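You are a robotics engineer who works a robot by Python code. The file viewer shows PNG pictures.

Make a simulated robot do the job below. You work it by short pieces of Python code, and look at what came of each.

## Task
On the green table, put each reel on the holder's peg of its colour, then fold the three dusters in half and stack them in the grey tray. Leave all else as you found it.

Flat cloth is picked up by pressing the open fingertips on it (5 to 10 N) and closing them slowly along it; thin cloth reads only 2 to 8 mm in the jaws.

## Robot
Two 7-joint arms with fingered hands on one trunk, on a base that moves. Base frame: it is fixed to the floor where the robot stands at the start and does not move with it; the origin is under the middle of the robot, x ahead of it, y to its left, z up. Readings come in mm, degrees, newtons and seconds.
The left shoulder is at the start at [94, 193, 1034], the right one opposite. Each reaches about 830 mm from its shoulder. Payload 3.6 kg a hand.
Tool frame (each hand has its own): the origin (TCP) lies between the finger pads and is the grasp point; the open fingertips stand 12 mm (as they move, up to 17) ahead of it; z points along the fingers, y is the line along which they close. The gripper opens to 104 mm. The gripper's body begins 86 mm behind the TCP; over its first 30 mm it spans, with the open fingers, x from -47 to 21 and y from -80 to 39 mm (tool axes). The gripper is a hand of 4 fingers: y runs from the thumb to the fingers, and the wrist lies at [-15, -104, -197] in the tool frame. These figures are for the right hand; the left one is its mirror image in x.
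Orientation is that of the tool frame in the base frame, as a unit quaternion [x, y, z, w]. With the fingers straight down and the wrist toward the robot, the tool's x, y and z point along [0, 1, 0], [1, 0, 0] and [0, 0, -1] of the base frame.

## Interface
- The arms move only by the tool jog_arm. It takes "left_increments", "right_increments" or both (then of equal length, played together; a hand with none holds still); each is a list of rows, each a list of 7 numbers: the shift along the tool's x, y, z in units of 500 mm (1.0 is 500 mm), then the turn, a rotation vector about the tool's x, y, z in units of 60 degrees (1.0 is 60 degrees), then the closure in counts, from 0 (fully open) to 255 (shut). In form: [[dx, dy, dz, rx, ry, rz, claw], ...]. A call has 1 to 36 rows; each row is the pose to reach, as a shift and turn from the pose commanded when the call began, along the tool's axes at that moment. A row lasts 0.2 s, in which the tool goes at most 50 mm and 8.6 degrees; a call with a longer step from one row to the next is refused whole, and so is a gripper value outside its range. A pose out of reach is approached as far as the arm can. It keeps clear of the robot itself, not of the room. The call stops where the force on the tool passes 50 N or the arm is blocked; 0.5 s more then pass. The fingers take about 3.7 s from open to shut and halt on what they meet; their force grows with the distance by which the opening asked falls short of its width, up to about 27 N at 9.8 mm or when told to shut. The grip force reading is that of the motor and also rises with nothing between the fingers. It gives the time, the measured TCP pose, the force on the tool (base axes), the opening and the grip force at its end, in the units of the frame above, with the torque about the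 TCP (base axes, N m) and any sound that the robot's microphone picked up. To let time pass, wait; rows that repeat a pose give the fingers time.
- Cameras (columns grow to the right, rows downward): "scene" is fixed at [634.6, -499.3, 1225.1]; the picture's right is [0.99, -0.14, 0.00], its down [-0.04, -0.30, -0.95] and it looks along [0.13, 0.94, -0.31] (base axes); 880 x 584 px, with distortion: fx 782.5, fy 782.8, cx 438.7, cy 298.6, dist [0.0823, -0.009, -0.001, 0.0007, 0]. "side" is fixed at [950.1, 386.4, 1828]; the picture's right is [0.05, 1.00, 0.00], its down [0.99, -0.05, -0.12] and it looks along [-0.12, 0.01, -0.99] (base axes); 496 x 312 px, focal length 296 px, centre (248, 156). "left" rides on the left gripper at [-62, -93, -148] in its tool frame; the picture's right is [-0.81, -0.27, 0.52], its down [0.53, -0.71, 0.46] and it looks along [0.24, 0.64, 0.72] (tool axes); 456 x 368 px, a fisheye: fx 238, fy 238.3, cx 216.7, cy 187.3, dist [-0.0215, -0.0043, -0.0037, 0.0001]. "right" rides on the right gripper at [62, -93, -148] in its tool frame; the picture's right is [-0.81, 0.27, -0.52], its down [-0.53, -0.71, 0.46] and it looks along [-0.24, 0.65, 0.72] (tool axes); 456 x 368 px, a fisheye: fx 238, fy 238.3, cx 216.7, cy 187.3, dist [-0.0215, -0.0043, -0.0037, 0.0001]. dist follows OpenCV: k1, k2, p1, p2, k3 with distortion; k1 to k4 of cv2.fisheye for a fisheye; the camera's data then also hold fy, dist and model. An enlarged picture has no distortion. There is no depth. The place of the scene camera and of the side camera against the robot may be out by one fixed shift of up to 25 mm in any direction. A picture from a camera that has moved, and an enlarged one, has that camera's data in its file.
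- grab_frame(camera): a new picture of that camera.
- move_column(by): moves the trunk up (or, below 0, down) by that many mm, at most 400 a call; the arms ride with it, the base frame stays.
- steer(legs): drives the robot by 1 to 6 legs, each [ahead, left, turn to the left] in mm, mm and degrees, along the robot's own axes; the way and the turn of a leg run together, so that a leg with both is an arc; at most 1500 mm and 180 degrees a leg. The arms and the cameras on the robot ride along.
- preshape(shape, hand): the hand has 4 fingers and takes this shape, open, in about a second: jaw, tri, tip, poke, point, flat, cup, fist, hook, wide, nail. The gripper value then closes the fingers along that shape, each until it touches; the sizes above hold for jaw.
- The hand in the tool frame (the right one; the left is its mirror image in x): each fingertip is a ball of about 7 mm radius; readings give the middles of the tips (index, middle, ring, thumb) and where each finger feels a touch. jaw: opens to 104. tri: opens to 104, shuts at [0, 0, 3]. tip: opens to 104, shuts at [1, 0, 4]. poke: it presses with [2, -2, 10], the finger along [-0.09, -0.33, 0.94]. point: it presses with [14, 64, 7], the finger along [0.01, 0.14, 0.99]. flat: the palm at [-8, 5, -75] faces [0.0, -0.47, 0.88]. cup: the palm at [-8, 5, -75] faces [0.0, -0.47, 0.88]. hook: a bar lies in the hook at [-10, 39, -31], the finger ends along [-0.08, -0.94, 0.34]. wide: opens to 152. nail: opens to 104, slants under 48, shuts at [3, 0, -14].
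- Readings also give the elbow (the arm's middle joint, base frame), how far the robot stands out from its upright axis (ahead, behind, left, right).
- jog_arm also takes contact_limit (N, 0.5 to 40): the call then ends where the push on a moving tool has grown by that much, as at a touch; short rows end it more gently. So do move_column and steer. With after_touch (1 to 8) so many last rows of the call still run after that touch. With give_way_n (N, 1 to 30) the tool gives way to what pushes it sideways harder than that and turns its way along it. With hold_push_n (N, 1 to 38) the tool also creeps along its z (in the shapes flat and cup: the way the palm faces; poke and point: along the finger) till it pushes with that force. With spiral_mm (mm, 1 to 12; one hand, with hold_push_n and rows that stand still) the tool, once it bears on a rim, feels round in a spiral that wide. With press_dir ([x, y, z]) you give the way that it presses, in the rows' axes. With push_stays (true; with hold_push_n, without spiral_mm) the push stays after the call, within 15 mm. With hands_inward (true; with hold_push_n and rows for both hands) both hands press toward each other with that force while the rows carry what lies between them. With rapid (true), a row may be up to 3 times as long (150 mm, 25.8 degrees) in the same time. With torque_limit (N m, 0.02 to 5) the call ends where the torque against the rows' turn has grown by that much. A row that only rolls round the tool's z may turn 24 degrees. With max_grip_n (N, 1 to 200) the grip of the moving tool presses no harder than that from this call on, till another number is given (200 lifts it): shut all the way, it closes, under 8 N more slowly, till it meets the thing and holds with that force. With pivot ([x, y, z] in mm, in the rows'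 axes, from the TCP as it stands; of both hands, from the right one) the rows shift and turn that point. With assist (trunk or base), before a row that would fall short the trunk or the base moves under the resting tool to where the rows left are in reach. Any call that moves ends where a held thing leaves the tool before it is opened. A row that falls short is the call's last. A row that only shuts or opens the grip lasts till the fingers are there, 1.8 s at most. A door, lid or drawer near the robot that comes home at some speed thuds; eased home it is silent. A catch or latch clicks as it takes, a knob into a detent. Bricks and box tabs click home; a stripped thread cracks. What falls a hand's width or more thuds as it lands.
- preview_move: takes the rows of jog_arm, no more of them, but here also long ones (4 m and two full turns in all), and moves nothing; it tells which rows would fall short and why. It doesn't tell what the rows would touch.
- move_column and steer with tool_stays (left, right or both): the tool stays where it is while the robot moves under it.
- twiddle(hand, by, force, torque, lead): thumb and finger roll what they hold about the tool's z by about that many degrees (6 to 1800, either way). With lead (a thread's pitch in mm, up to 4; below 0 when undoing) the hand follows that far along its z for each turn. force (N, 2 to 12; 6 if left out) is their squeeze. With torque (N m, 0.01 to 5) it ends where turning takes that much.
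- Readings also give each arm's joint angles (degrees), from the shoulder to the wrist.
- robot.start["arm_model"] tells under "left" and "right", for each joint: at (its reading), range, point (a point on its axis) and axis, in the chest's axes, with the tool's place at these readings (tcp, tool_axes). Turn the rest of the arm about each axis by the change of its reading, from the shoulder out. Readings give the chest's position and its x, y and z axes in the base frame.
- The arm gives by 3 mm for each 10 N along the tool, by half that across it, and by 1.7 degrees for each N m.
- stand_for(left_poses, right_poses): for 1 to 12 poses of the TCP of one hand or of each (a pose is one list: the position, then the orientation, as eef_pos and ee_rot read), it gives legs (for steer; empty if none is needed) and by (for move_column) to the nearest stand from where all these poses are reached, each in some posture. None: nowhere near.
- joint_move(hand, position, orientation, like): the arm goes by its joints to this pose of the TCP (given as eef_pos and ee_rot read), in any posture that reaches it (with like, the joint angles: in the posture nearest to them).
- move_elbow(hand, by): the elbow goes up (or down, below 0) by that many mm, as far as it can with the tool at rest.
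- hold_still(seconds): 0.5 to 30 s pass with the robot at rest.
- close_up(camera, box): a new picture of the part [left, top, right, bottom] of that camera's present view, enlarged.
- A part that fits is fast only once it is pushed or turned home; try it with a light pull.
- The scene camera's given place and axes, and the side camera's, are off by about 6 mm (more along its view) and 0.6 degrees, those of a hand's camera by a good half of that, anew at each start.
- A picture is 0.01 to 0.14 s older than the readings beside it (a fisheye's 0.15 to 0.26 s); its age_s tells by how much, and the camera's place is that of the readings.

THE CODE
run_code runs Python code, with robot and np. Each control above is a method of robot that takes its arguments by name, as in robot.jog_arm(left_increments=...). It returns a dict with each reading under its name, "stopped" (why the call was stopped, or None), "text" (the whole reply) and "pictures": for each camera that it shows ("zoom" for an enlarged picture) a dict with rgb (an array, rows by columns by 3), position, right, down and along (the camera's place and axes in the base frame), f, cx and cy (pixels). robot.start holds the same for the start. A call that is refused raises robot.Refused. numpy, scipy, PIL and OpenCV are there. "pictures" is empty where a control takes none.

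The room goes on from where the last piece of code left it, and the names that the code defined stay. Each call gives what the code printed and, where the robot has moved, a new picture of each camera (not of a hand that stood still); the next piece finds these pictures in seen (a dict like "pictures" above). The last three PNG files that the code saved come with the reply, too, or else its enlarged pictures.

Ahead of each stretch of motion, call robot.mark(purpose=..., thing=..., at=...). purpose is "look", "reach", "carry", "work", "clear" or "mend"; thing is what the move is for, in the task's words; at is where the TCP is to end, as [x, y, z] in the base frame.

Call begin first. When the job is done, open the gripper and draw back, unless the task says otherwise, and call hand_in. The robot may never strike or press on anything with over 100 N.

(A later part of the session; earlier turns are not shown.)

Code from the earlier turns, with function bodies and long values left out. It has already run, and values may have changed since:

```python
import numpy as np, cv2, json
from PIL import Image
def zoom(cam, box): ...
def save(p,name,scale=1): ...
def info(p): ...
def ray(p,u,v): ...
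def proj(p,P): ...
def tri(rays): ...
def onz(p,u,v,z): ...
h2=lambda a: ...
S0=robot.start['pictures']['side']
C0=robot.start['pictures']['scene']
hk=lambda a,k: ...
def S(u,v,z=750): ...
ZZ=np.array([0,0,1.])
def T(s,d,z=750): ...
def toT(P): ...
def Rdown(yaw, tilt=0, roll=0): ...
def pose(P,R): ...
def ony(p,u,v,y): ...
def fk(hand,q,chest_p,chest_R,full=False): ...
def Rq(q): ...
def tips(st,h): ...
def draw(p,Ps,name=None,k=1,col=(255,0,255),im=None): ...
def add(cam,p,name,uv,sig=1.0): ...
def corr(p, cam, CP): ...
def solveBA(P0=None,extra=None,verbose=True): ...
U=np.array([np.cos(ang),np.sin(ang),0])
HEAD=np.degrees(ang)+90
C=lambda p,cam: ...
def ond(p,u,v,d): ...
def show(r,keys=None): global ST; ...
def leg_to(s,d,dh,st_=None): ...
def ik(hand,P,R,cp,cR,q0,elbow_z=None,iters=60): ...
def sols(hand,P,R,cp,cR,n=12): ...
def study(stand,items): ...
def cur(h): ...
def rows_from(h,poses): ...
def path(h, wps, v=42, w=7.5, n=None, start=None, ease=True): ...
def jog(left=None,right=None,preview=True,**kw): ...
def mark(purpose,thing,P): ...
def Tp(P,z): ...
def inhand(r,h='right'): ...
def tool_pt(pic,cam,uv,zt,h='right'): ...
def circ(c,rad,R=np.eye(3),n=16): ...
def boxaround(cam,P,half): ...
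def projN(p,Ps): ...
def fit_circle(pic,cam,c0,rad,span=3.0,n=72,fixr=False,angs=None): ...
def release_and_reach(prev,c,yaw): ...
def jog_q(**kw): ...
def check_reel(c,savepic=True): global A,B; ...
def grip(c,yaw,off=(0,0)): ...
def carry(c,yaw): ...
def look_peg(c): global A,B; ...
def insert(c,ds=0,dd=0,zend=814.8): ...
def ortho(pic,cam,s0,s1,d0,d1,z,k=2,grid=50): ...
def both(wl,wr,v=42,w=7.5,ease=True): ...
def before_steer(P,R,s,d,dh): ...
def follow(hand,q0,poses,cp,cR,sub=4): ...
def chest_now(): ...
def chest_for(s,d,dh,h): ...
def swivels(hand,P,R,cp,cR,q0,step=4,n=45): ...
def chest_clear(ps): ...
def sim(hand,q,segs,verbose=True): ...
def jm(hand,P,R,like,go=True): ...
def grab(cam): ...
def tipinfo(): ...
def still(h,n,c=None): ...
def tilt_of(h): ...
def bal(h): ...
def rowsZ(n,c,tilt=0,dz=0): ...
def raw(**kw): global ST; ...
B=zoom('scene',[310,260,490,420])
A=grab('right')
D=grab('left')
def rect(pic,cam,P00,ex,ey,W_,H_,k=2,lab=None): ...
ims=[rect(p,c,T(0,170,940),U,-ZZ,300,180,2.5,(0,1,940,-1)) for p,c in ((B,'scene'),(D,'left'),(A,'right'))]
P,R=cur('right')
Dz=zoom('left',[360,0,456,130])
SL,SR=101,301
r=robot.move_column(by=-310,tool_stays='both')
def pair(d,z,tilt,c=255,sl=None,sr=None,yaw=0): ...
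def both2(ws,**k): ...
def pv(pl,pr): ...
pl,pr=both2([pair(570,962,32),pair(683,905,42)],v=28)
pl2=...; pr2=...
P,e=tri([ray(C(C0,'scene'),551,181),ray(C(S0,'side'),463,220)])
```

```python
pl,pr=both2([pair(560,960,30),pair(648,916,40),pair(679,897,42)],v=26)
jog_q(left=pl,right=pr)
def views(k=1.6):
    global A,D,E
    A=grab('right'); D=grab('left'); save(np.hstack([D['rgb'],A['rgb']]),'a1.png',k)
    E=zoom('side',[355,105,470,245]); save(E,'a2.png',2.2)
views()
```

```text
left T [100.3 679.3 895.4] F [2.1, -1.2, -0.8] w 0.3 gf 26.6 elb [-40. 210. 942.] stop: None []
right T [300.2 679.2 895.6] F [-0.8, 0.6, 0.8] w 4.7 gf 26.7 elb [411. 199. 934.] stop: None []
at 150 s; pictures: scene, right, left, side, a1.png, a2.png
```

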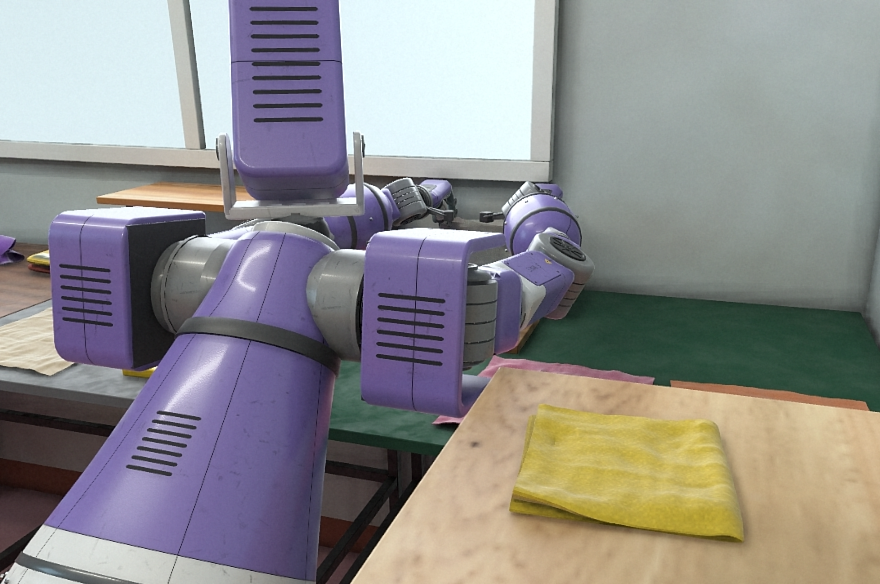

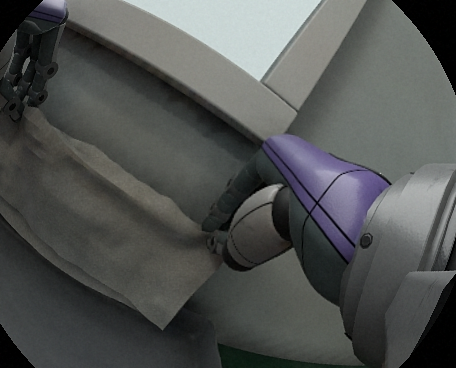

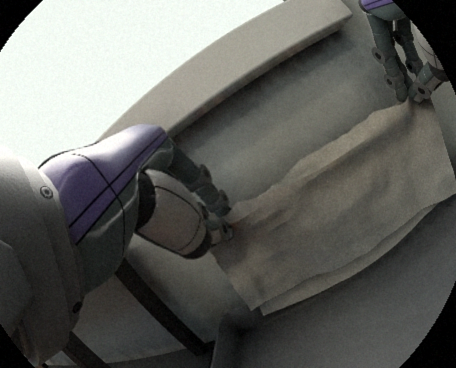

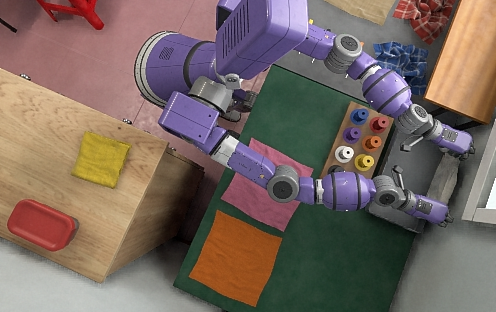

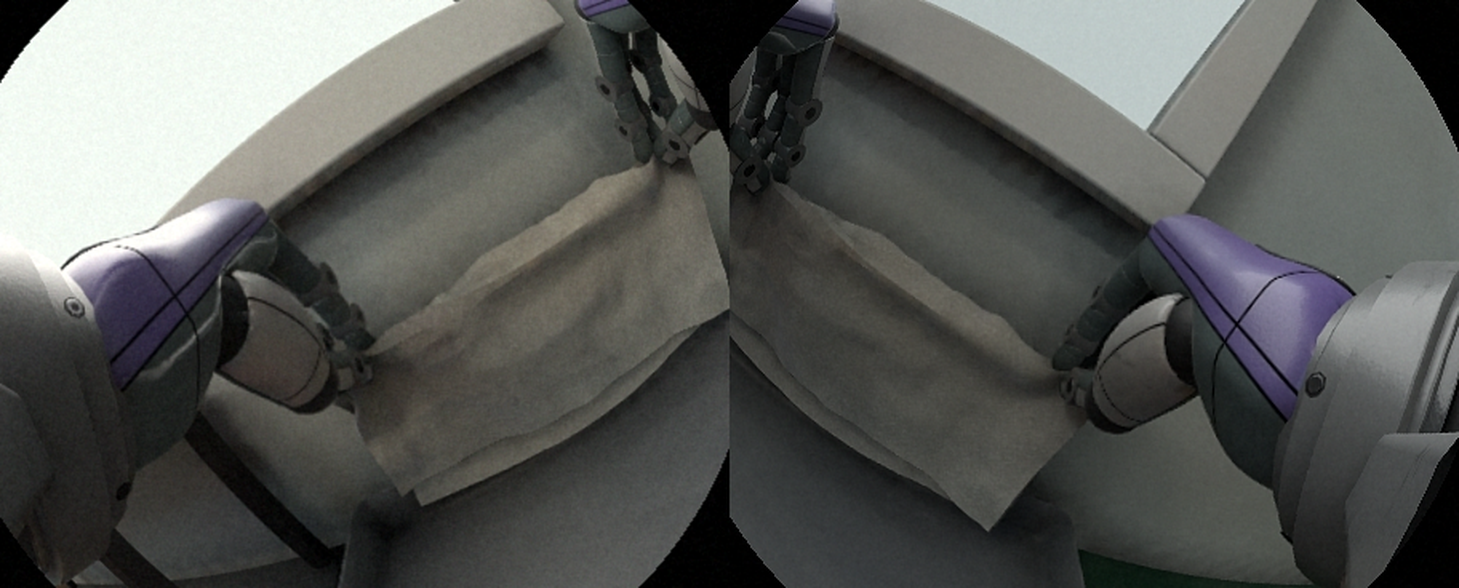

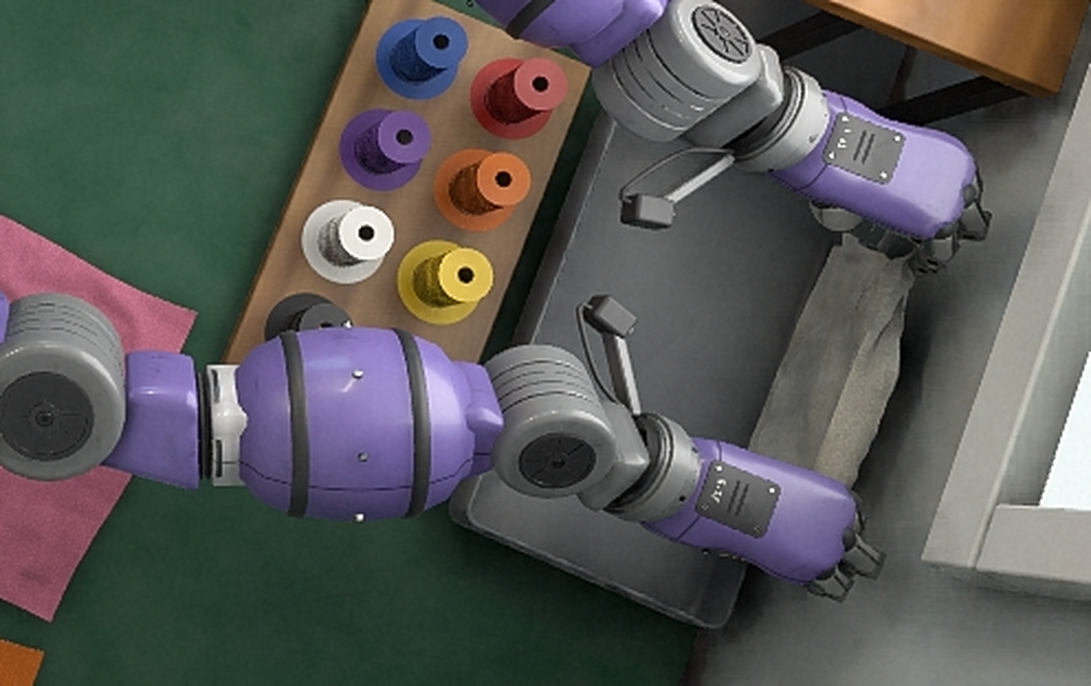

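```python
Dc,Ac,Ec=C(D,'left'),C(A,'right'),C(E,'side')
def onD(p,uv,d): return toT(ond(p,*uv,d))
print('near-left',[toT(x) if i==0 else x for i,x in enumerate(tri([ray(Dc,*hk((403,496),1.6)),ray(Ec,*hk((833,243),2.2))]))])
for d in (660,670,680,690): print(d,'nl',onD(Dc,hk((403,496),1.6),d),'fl',onD(Dc,hk((421,505),1.6),d),'nr',onD(Ac,hk((259.4,530),1.6),d),'side edge',onD(Ec,hk((790,350),2.2),d),'nearmid',onD(Dc,hk((570,412),1.6),d),'farmid',onD(Dc,hk((575,427),1.6),d))
```

```text
near-left [array([ 79.8, 683.8, 806.2]), [3.7, 3.7]]
660 nl [ 87.4 660.  824.5] fl [ 91.8 660.  813.4] nr [309.4 660.  798.7] side edge [180.1 660.  845.7] nearmid [181.1 660.  820. ] farmid [180.4 660.  809.5]
670 nl [ 82.5 670.  816.7] fl [ 87.3 670.  805. ] nr [314.1 670.  788.8] side edge [174.6 670.  827.7] nearmid [182.5 670.  811.9] farmid [181.7 670.  800.8]
680 nl [ 77.6 680.  809. ] fl [ 82.7 680.  796.5] nr [318.7 680.  778.8] side edge [169.2 680.  809.6] nearmid [183.9 680.  803.9] farmid [183. 680. 792.]
690 nl [ 72.8 690.  801.2] fl [ 78.1 690.  788. ] nr [323.3 690.  768.8] side edge [163.8 690.  791.6] nearmid [185.2 690.  795.8] farmid [184.3 690.  783.3]
at 150 s; pictures: none, as the robot has not moved
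```

```python
pl,pr=both2([pair(675,880,41),pair(640,846,32),pair(597,805,17),pair(572,788,7),pair(558,784,3)],v=16,w=4)
print(len(pl)); jog_q(left=pl,right=pr); views()
```

```text
14
left T [102.1 557.5 784.1] F [1.9, -0.5, 0.6] w 0.3 gf 27.0 elb [-70. 205. 928.] stop: None []
right T [300.5 558.6 783.9] F [-1.8, 0.9, 0.5] w 4.0 gf 27.4 elb [445. 191. 920.] stop: None []
at 153 s; pictures: scene, right, left, side, a1.png, a2.png
```

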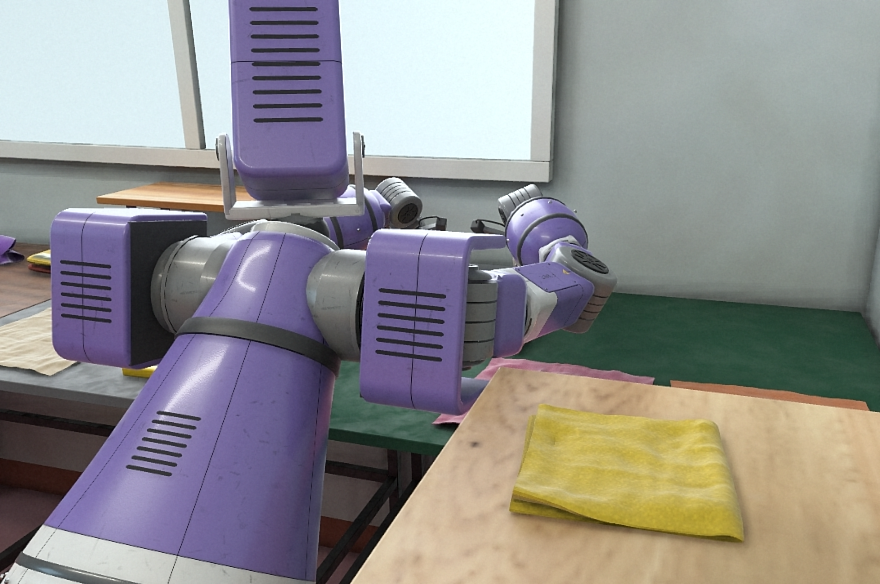

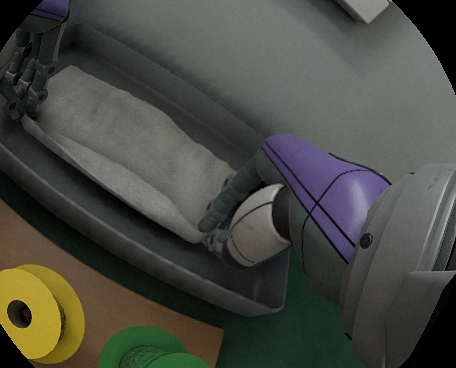

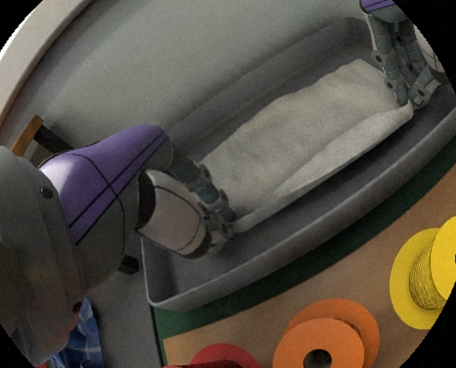

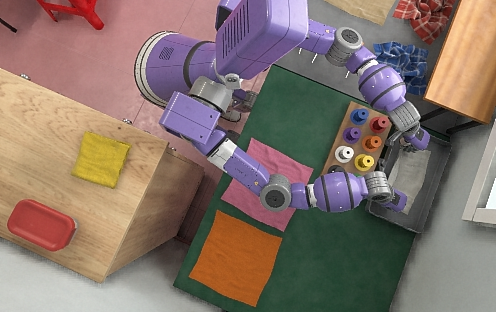

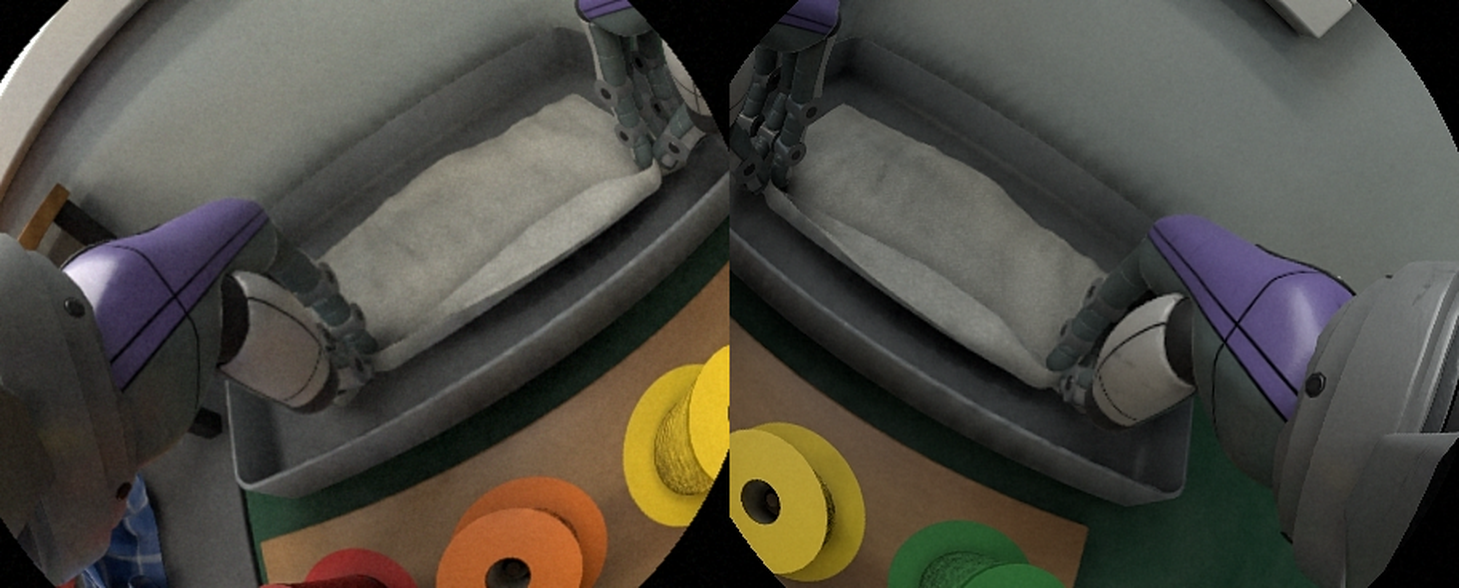

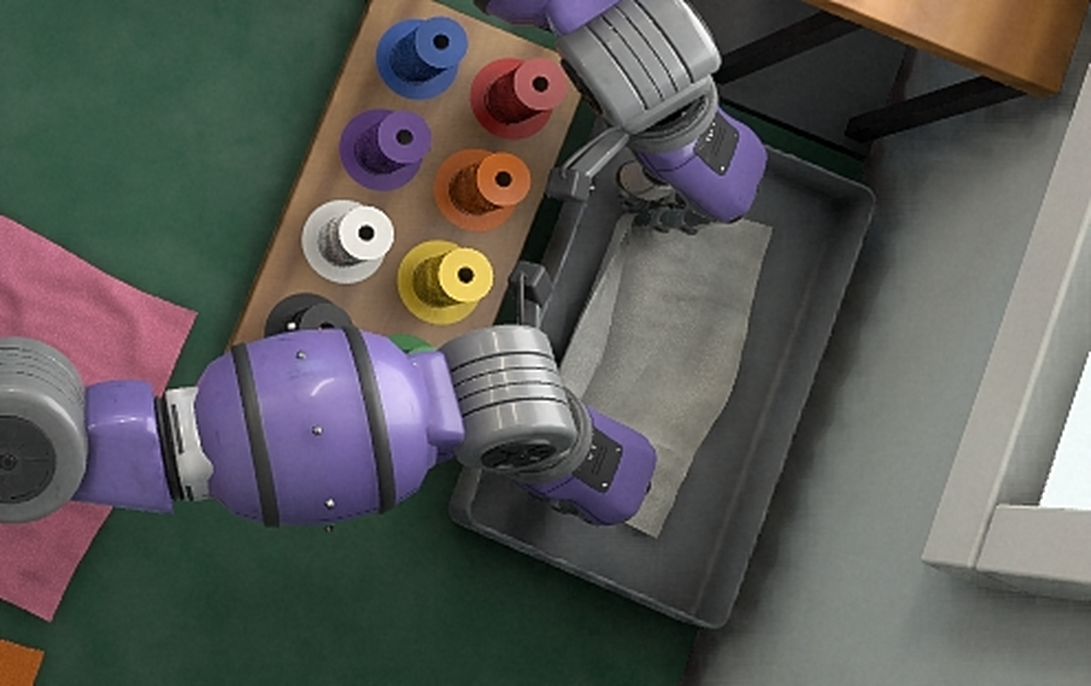

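```python
def tray_ortho(z=768,name='a3.png'):
    E=zoom('side',[362,118,458,240])
    im=ortho(E,'side',20,390,490,730,z,k=3,grid=20); Image.fromarray(im).save(name); return E
tray_ortho()
A=zoom('right',[0,40,240,280]); D=zoom('left',[200,40,456,280])
def gam(a,g=.6): return (255*(np.asarray(a)/255.)**g).astype(np.uint8)
save(gam(A['rgb']),'a1.png',2); save(gam(D['rgb']),'a2.png',2)
```

```text
at 153 s; pictures: a3.png, a1.png, a2.png
```

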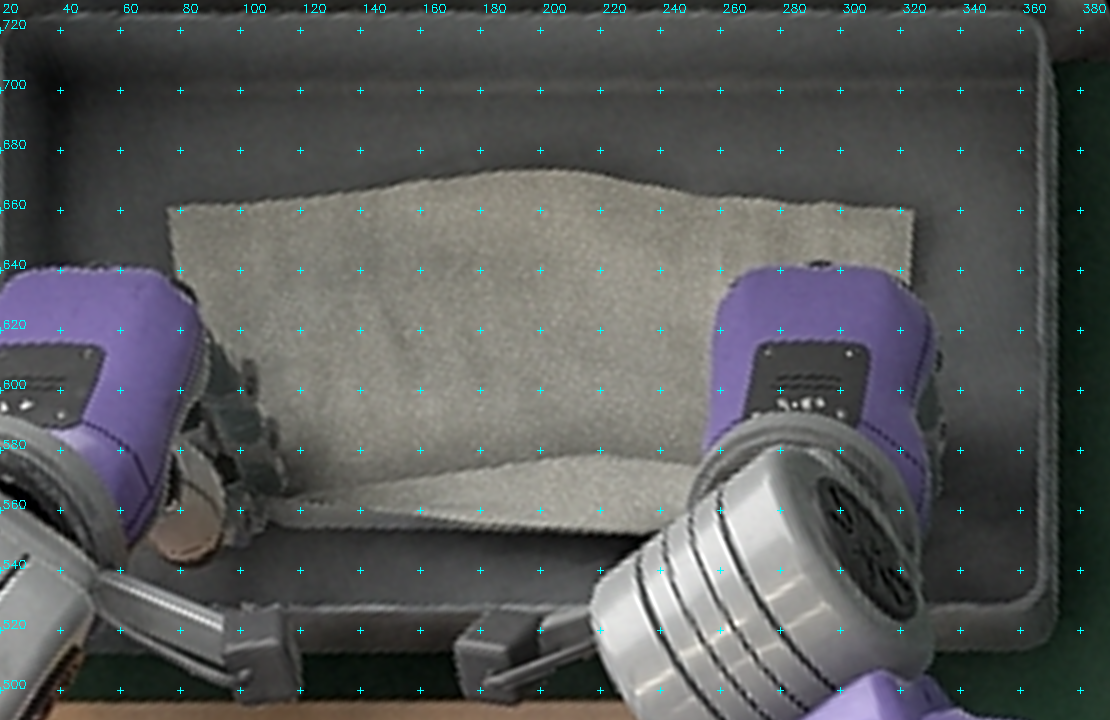

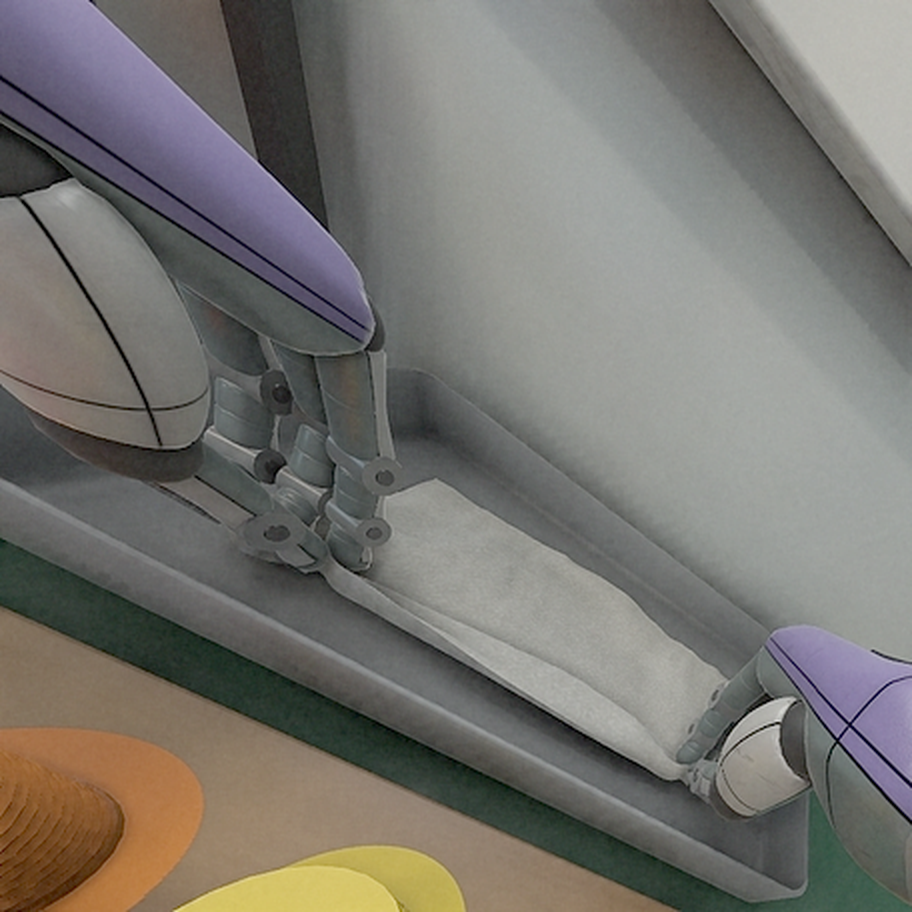

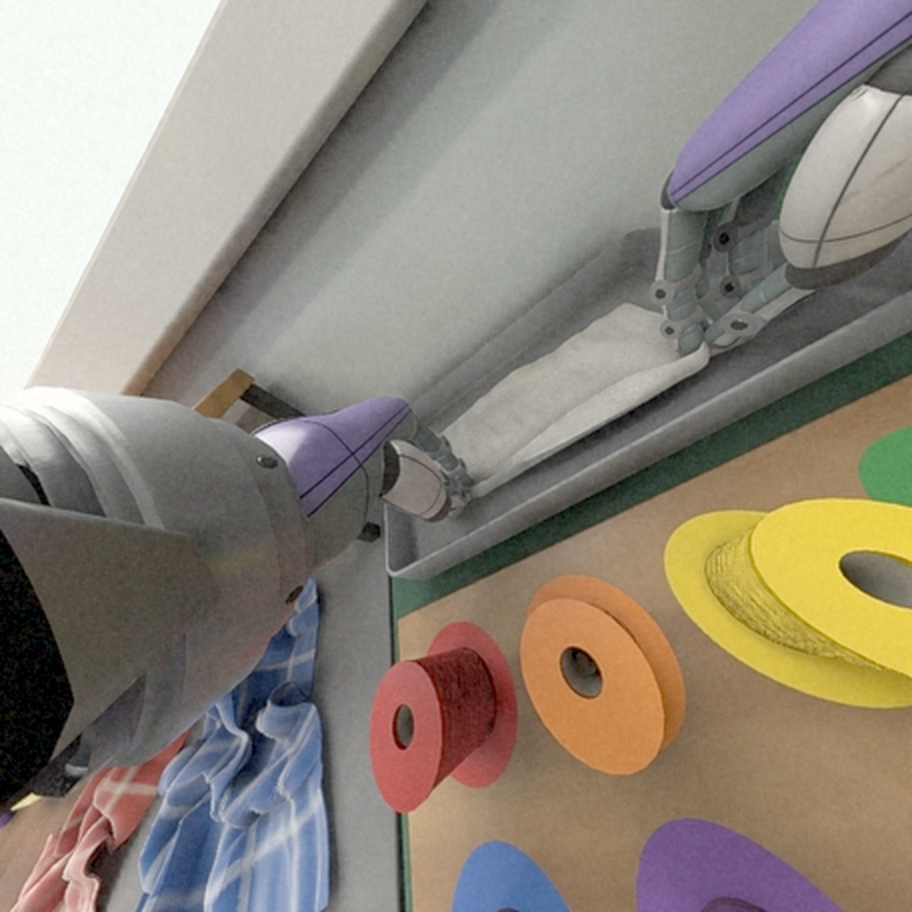

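```python
mark('clear','white duster',T(301,545,870))
pl=still('left',1,208); pr=still('right',1,208)
jog_q(left=pl,right=pr); tipinfo()
pl,pr=both2([pair(557,806,3,208),pair(552,840,4,190),pair(540,872,5,170)],v=18)
jog_q(left=pl,right=pr); tipinfo()
tray_ortho(); A=grab('right'); D=grab('left'); save(gam(np.hstack([D['rgb'],A['rgb']])),'a1.png',1.6)
```

```text
left T [101.5 557.6 783.5] F [0.1, 0.1, 0.2] w 21.1 gf 0.1 elb [-70. 205. 928.] stop: None []
right T [301.6 558.8 783.4] F [-0.4, -0.2, -0.2] w 19.8 gf 0.1 elb [445. 190. 920.] stop: None []
left tips [[-5.8, 17.2, 4.3], [11.2, 16.6, 4.3], [27.5, 16.9, -0.2], [0.1, -17.9, 3.0]] touch None tq [-0.02, 0.02, 0.01] meanF [0.96, -0.31, 0.28]
right tips [[5.8, 17.0, 4.7], [-11.2, 17.5, 4.4], [-28.0, 17.1, 0.0], [0.3, -17.9, 3.3]] touch None tq [0.03, -0.06, -0.04] meanF [-0.94, 0.33, 0.07]
left T [101.4 539.9 872.4] F [0.2, 0.1, -0.4] w 35.6 gf 0.0 elb [-87. 205. 967.] stop: None []
right T [300.9 540.5 872.1] F [-0.2, -0.1, -0.2] w 34.1 gf 0.1 elb [460. 191. 958.] stop: None []
left tips [[-5.9, 25.3, 3.3], [11.2, 24.0, 3.9], [27.3, 24.8, 1.7], [0.9, -25.2, 3.4]] touch None tq [0.01, 0.01, 0.0] meanF None
right tips [[6.1, 23.8, 3.5], [-11.0, 24.3, 4.5], [-27.5, 25.2, -0.1], [-0.9, -25.0, 2.4]] touch None tq [0.03, -0.02, -0.01] meanF None
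at 156 s; pictures: scene, right, left, side, a3.png, a1.png
```

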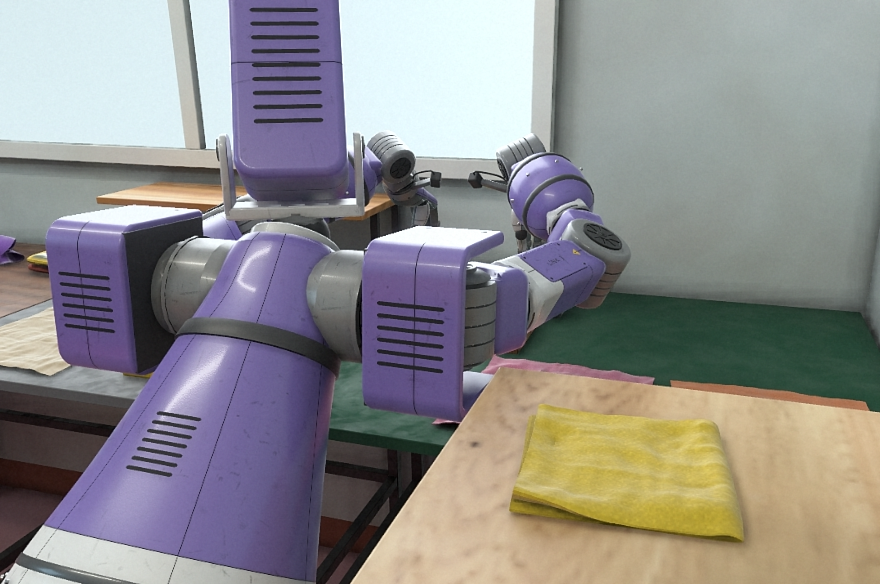

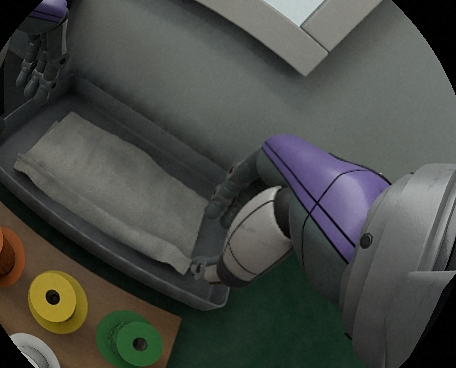

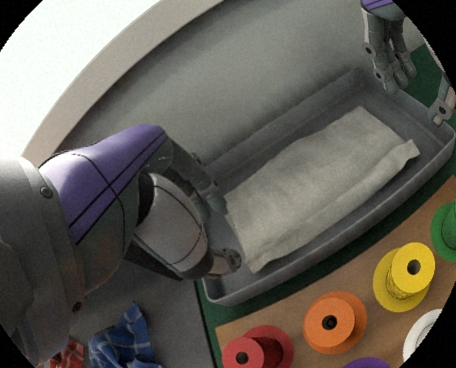

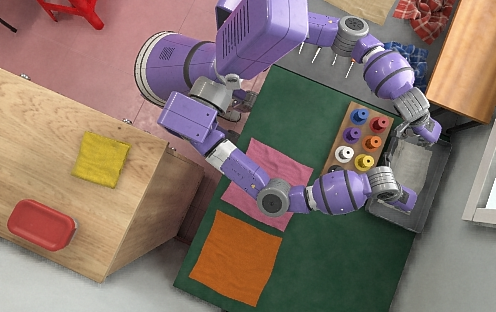

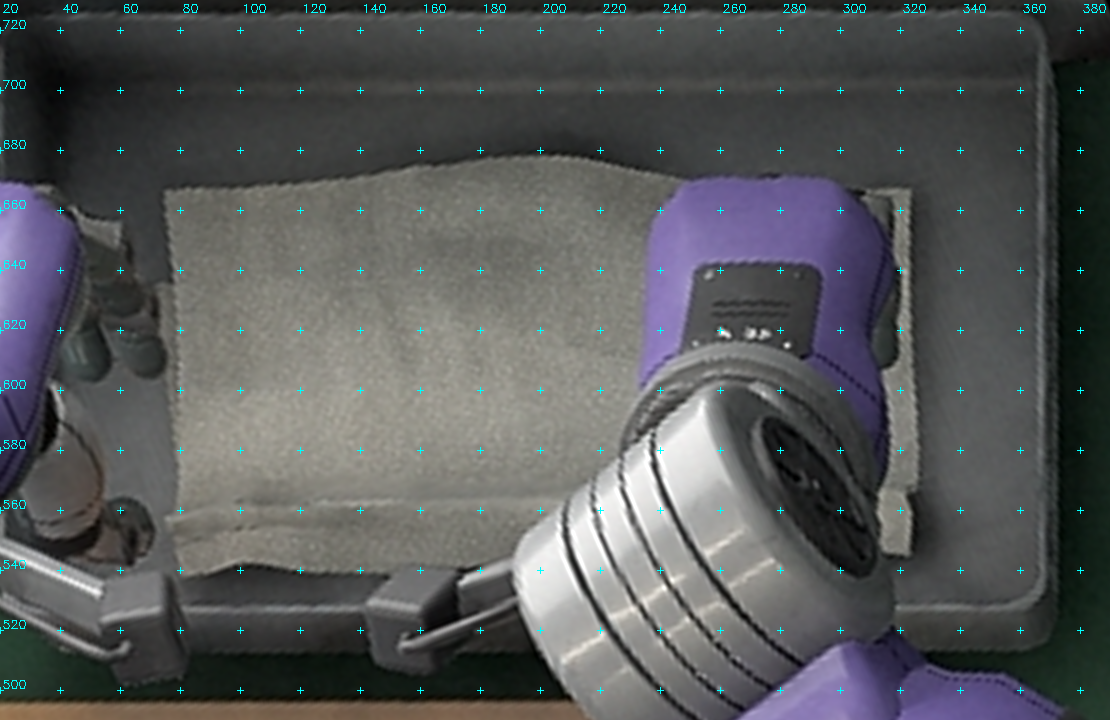

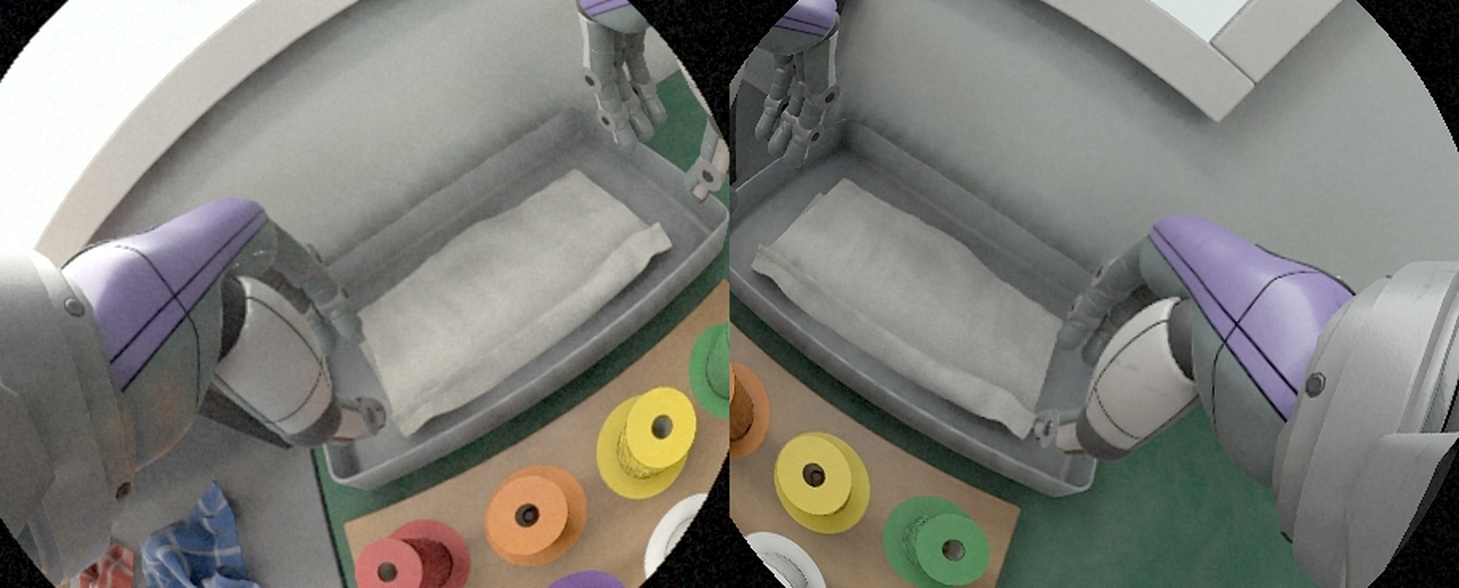

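```python
A=zoom('right',[0,95,110,205]); D=zoom('left',[330,85,440,195]); A2=zoom('right',[130,175,240,285]); D2=zoom('left',[195,175,305,285])
def st2(a):
    a=np.asarray(a,float); lo,hi=np.percentile(a,1),np.percentile(a,99.5); return (255*np.clip((a-lo)/(hi-lo),0,1)**.8).astype(np.uint8)
save(np.vstack([np.hstack([st2(A['rgb']),st2(D['rgb'])]),np.hstack([st2(D2['rgb']),st2(A2['rgb'])])]),'a1.png',1.4)
Aw=zoom('right',[0,95,230,290]); Dw=zoom('left',[205,85,440,290])
Image.fromarray(np.vstack([st2(ortho(Dw,'left',50,350,510,700,770,k=3,grid=20)),st2(ortho(Aw,'right',50,350,510,700,770,k=3,grid=20))])).save('a2.png')
```

```text
at 156 s; pictures: a1.png, a2.png
```

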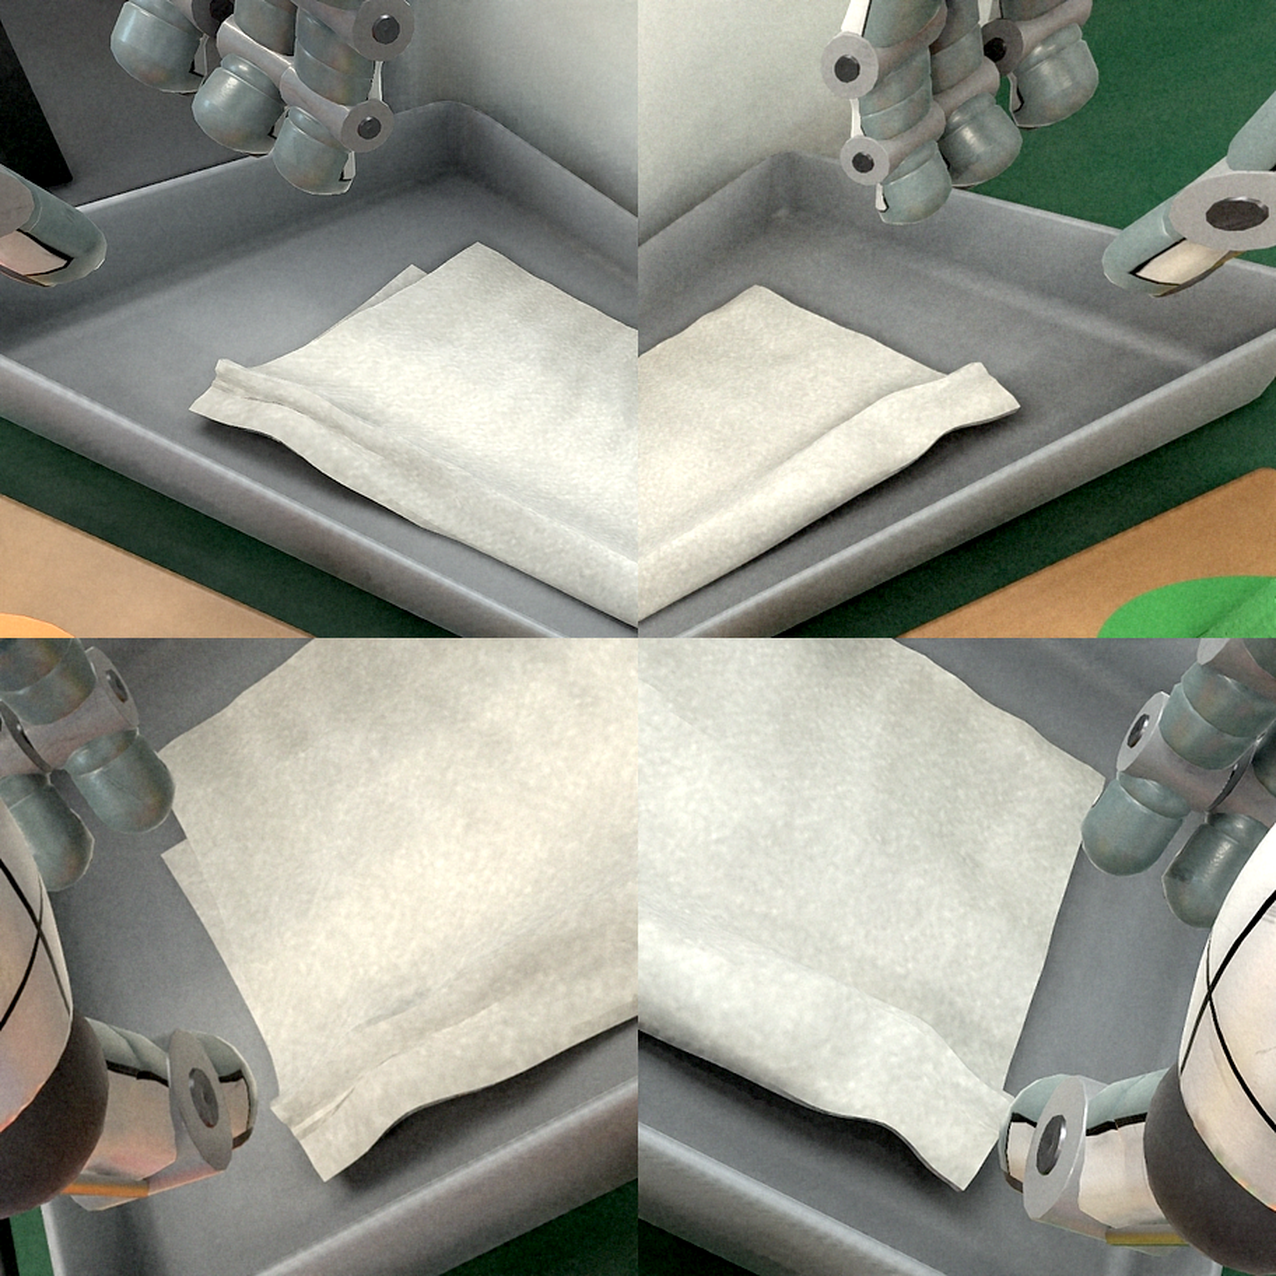

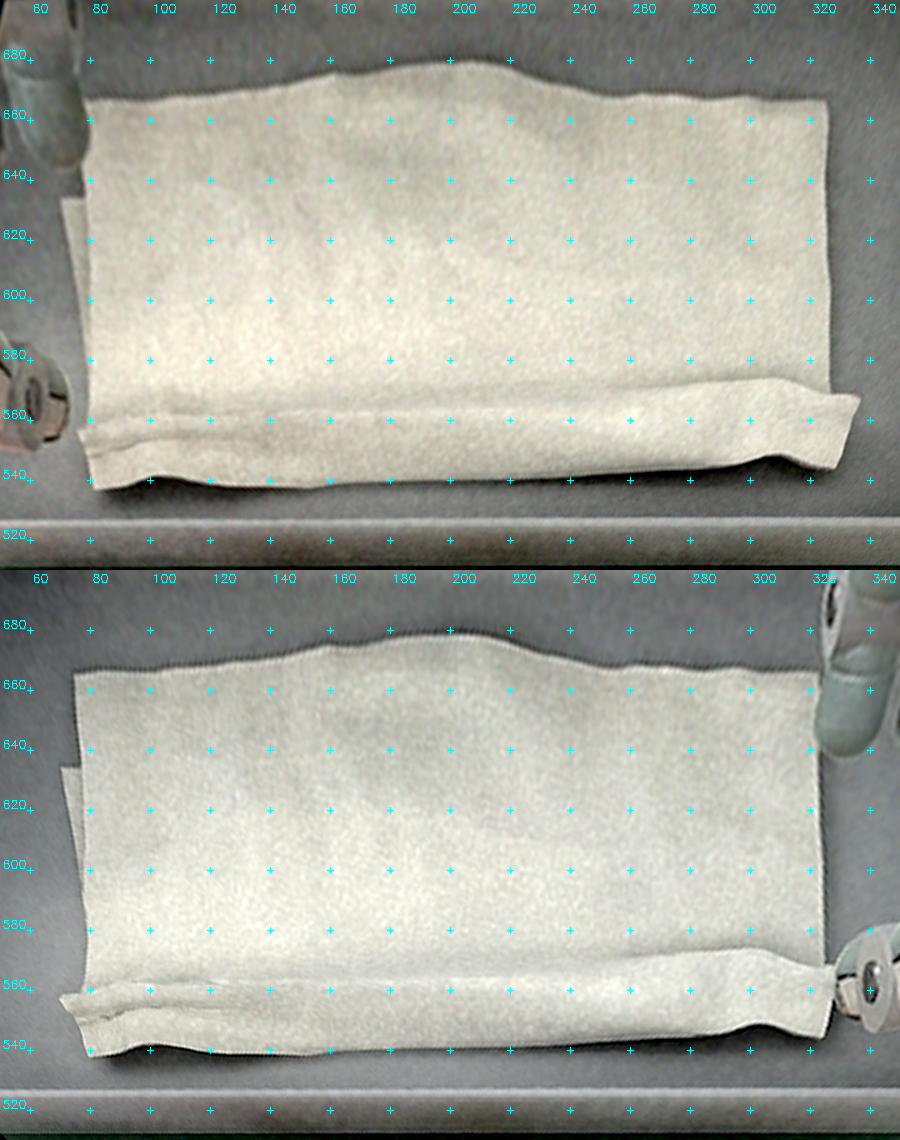

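```python
mark('mend','white duster',T(301,560,781))
c0=197
wl=[(T(101,557,820),Rdown(HEAD,-1),c0),(T(101,557,800),Rdown(HEAD,-2),c0)]
wr=[(T(299,560,820),Rdown(HEAD,-1),c0),(T(299,560,800),Rdown(HEAD,-2),c0)]
pl,pr=both(wl,wr,v=22); jog_q(left=pl,right=pr)
zs=[795,790,785,781]
pl=[(T(101,557,z),Rdown(HEAD,-2),c0) for z in zs]; pr=[(T(299,560,z),Rdown(HEAD,-2),c0) for z in zs]
jog_q(left=pl,right=pr,contact_limit=3); tipinfo()
def closeviews():
    A=zoom('right',[0,70,90,160]); D=zoom('left',[360,60,450,150]); A2=zoom('right',[150,185,250,285]); D2=zoom('left',[185,185,285,285])
    save(np.vstack([np.hstack([st2(A['rgb']),st2(D['rgb'])]),np.hstack([st2(D2['rgb']),st2(A2['rgb'])])]),'a1.png',1.3)
closeviews()
```

```text
left T [100.6 556.7 799.8] F [-0.1, -0.1, 0.2] w 22.6 gf 0.1 elb [-51. 210. 947.] stop: None []
right T [299.2 560.1 799.9] F [-0.5, -0.2, -0.4] w 25.1 gf 0.1 elb [420. 200. 943.] stop: None []
left T [101.  557.6 780.7] F [0.1, -0.3, 0.0] w 22.9 gf 0.1 elb [-53. 209. 940.] stop: None []
right T [299.  560.1 781.2] F [-0.4, -0.3, -0.1] w 25.1 gf 0.0 elb [421. 198. 932.] stop: None []
left tips [[-6.4, 18.7, 4.3], [11.2, 19.4, 4.1], [28.4, 19.7, 0.3], [-0.4, -20.0, 2.7]] touch None tq [0.03, 0.01, 0.03] meanF None
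right tips [[5.7, 19.0, 3.6], [-11.1, 19.3, 4.2], [-28.8, 19.8, 0.5], [0.1, -19.7, 2.8]] touch None tq [0.04, -0.05, -0.02] meanF None
at 159 s; pictures: scene, right, left, side, a1.png
```

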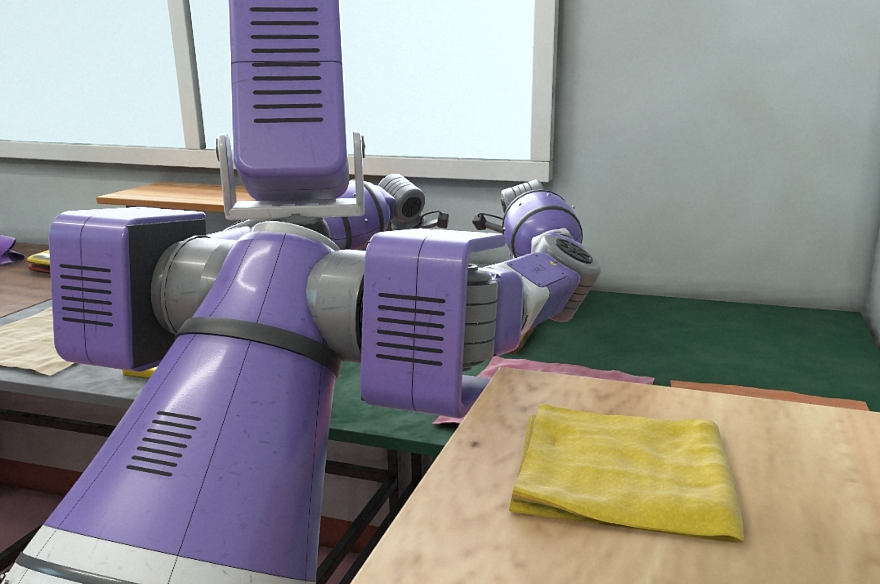

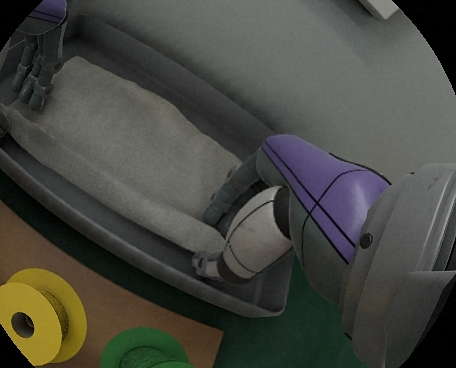

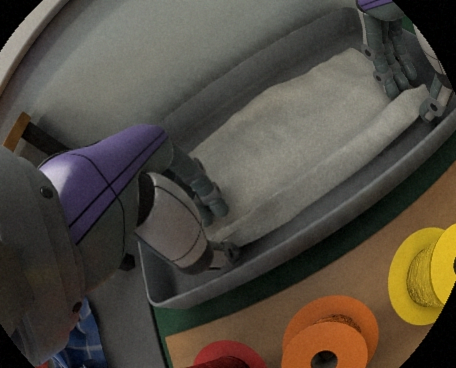

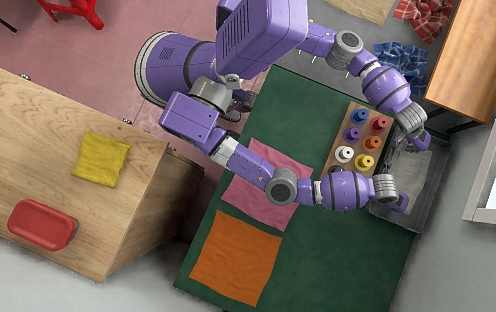

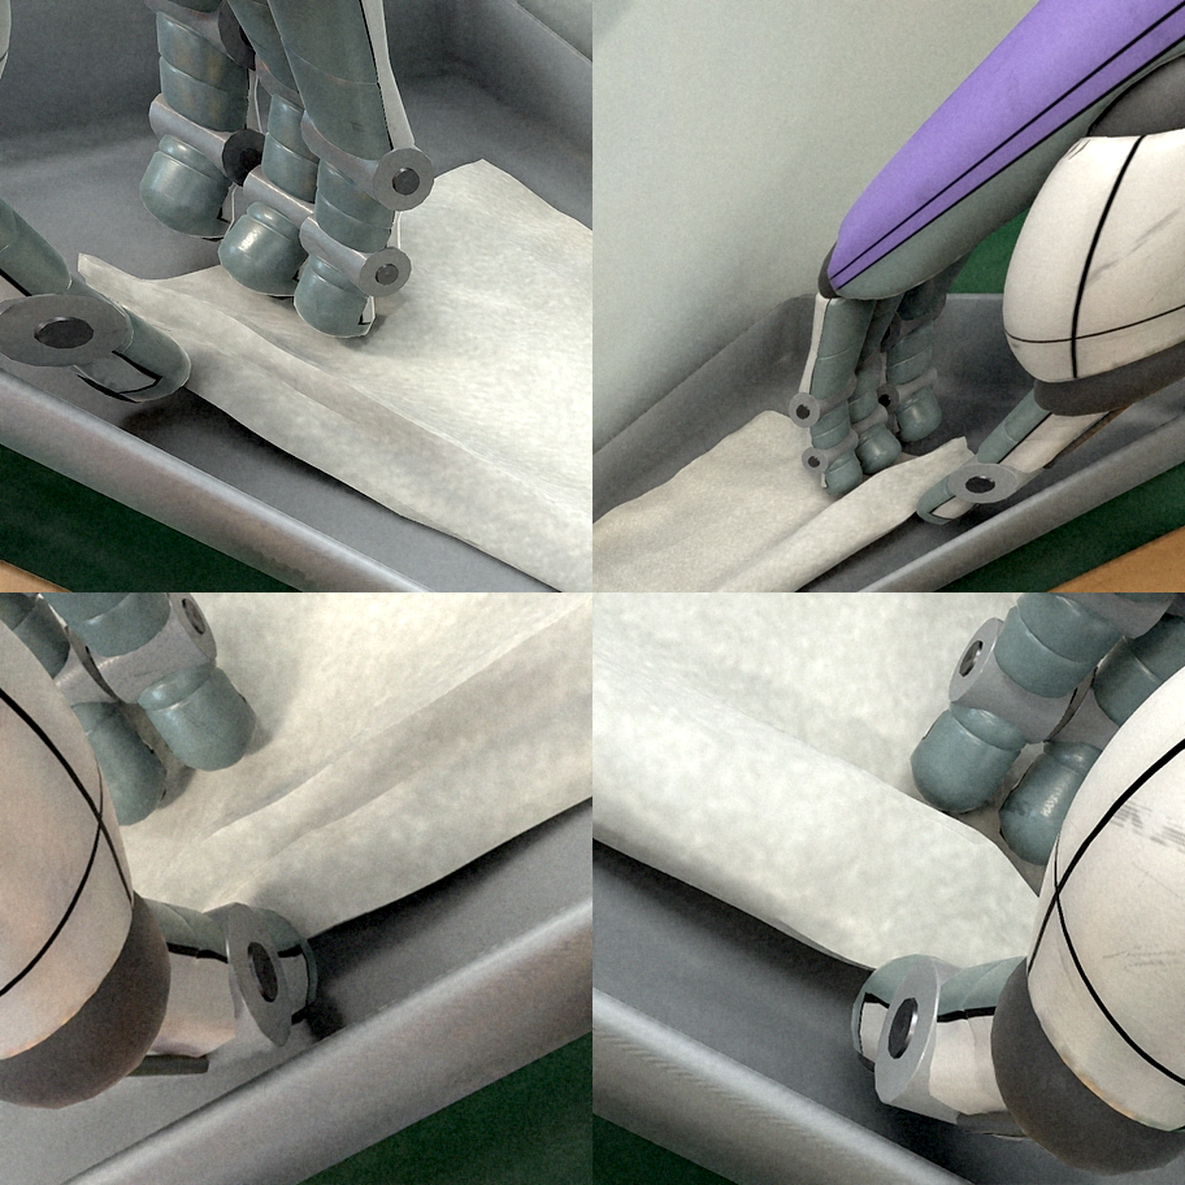

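```python
cl=[[0,0,0,0,0,0,float(c)] for c in (212,227,241,255,255)]
r=raw(left_increments=cl,right_increments=cl); tipinfo()
closeviews()
```

```text
left T [101.3 557.5 780.7] F [0.0, -0.3, 0.0] w 2.5 gf 0.1 bal 0.022 tilt [-2.  -0.1] stop: stopped in row 5 (left hand): the held thing left the tool; the commanded pose is now the measured one
right T [298.8 560.  781.2] F [-0.5, -0.4, -0.1] w 3.4 gf 0.2 bal 0.076 tilt [-1.8 -0.1] stop: stopped in row 5 (left hand): the held thing left the tool; the commanded pose is now the measured one
left tips [[-7.9, -0.1, 0.9], [10.8, 3.8, 1.0], [27.4, 4.2, 0.3], [-0.1, 10.8, -6.1]] touch None tq [0.03, 0.01, 0.03] meanF [0.05, -0.29, 0.2]
right tips [[5.9, -0.1, -0.3], [-11.1, 5.3, 1.0], [-27.4, 5.3, 1.0], [-0.4, 11.8, -7.0]] touch None tq [0.06, -0.05, -0.02] meanF [-0.34, -0.26, -0.05]
at 162 s; pictures: scene, right, left, side, a1.png
```

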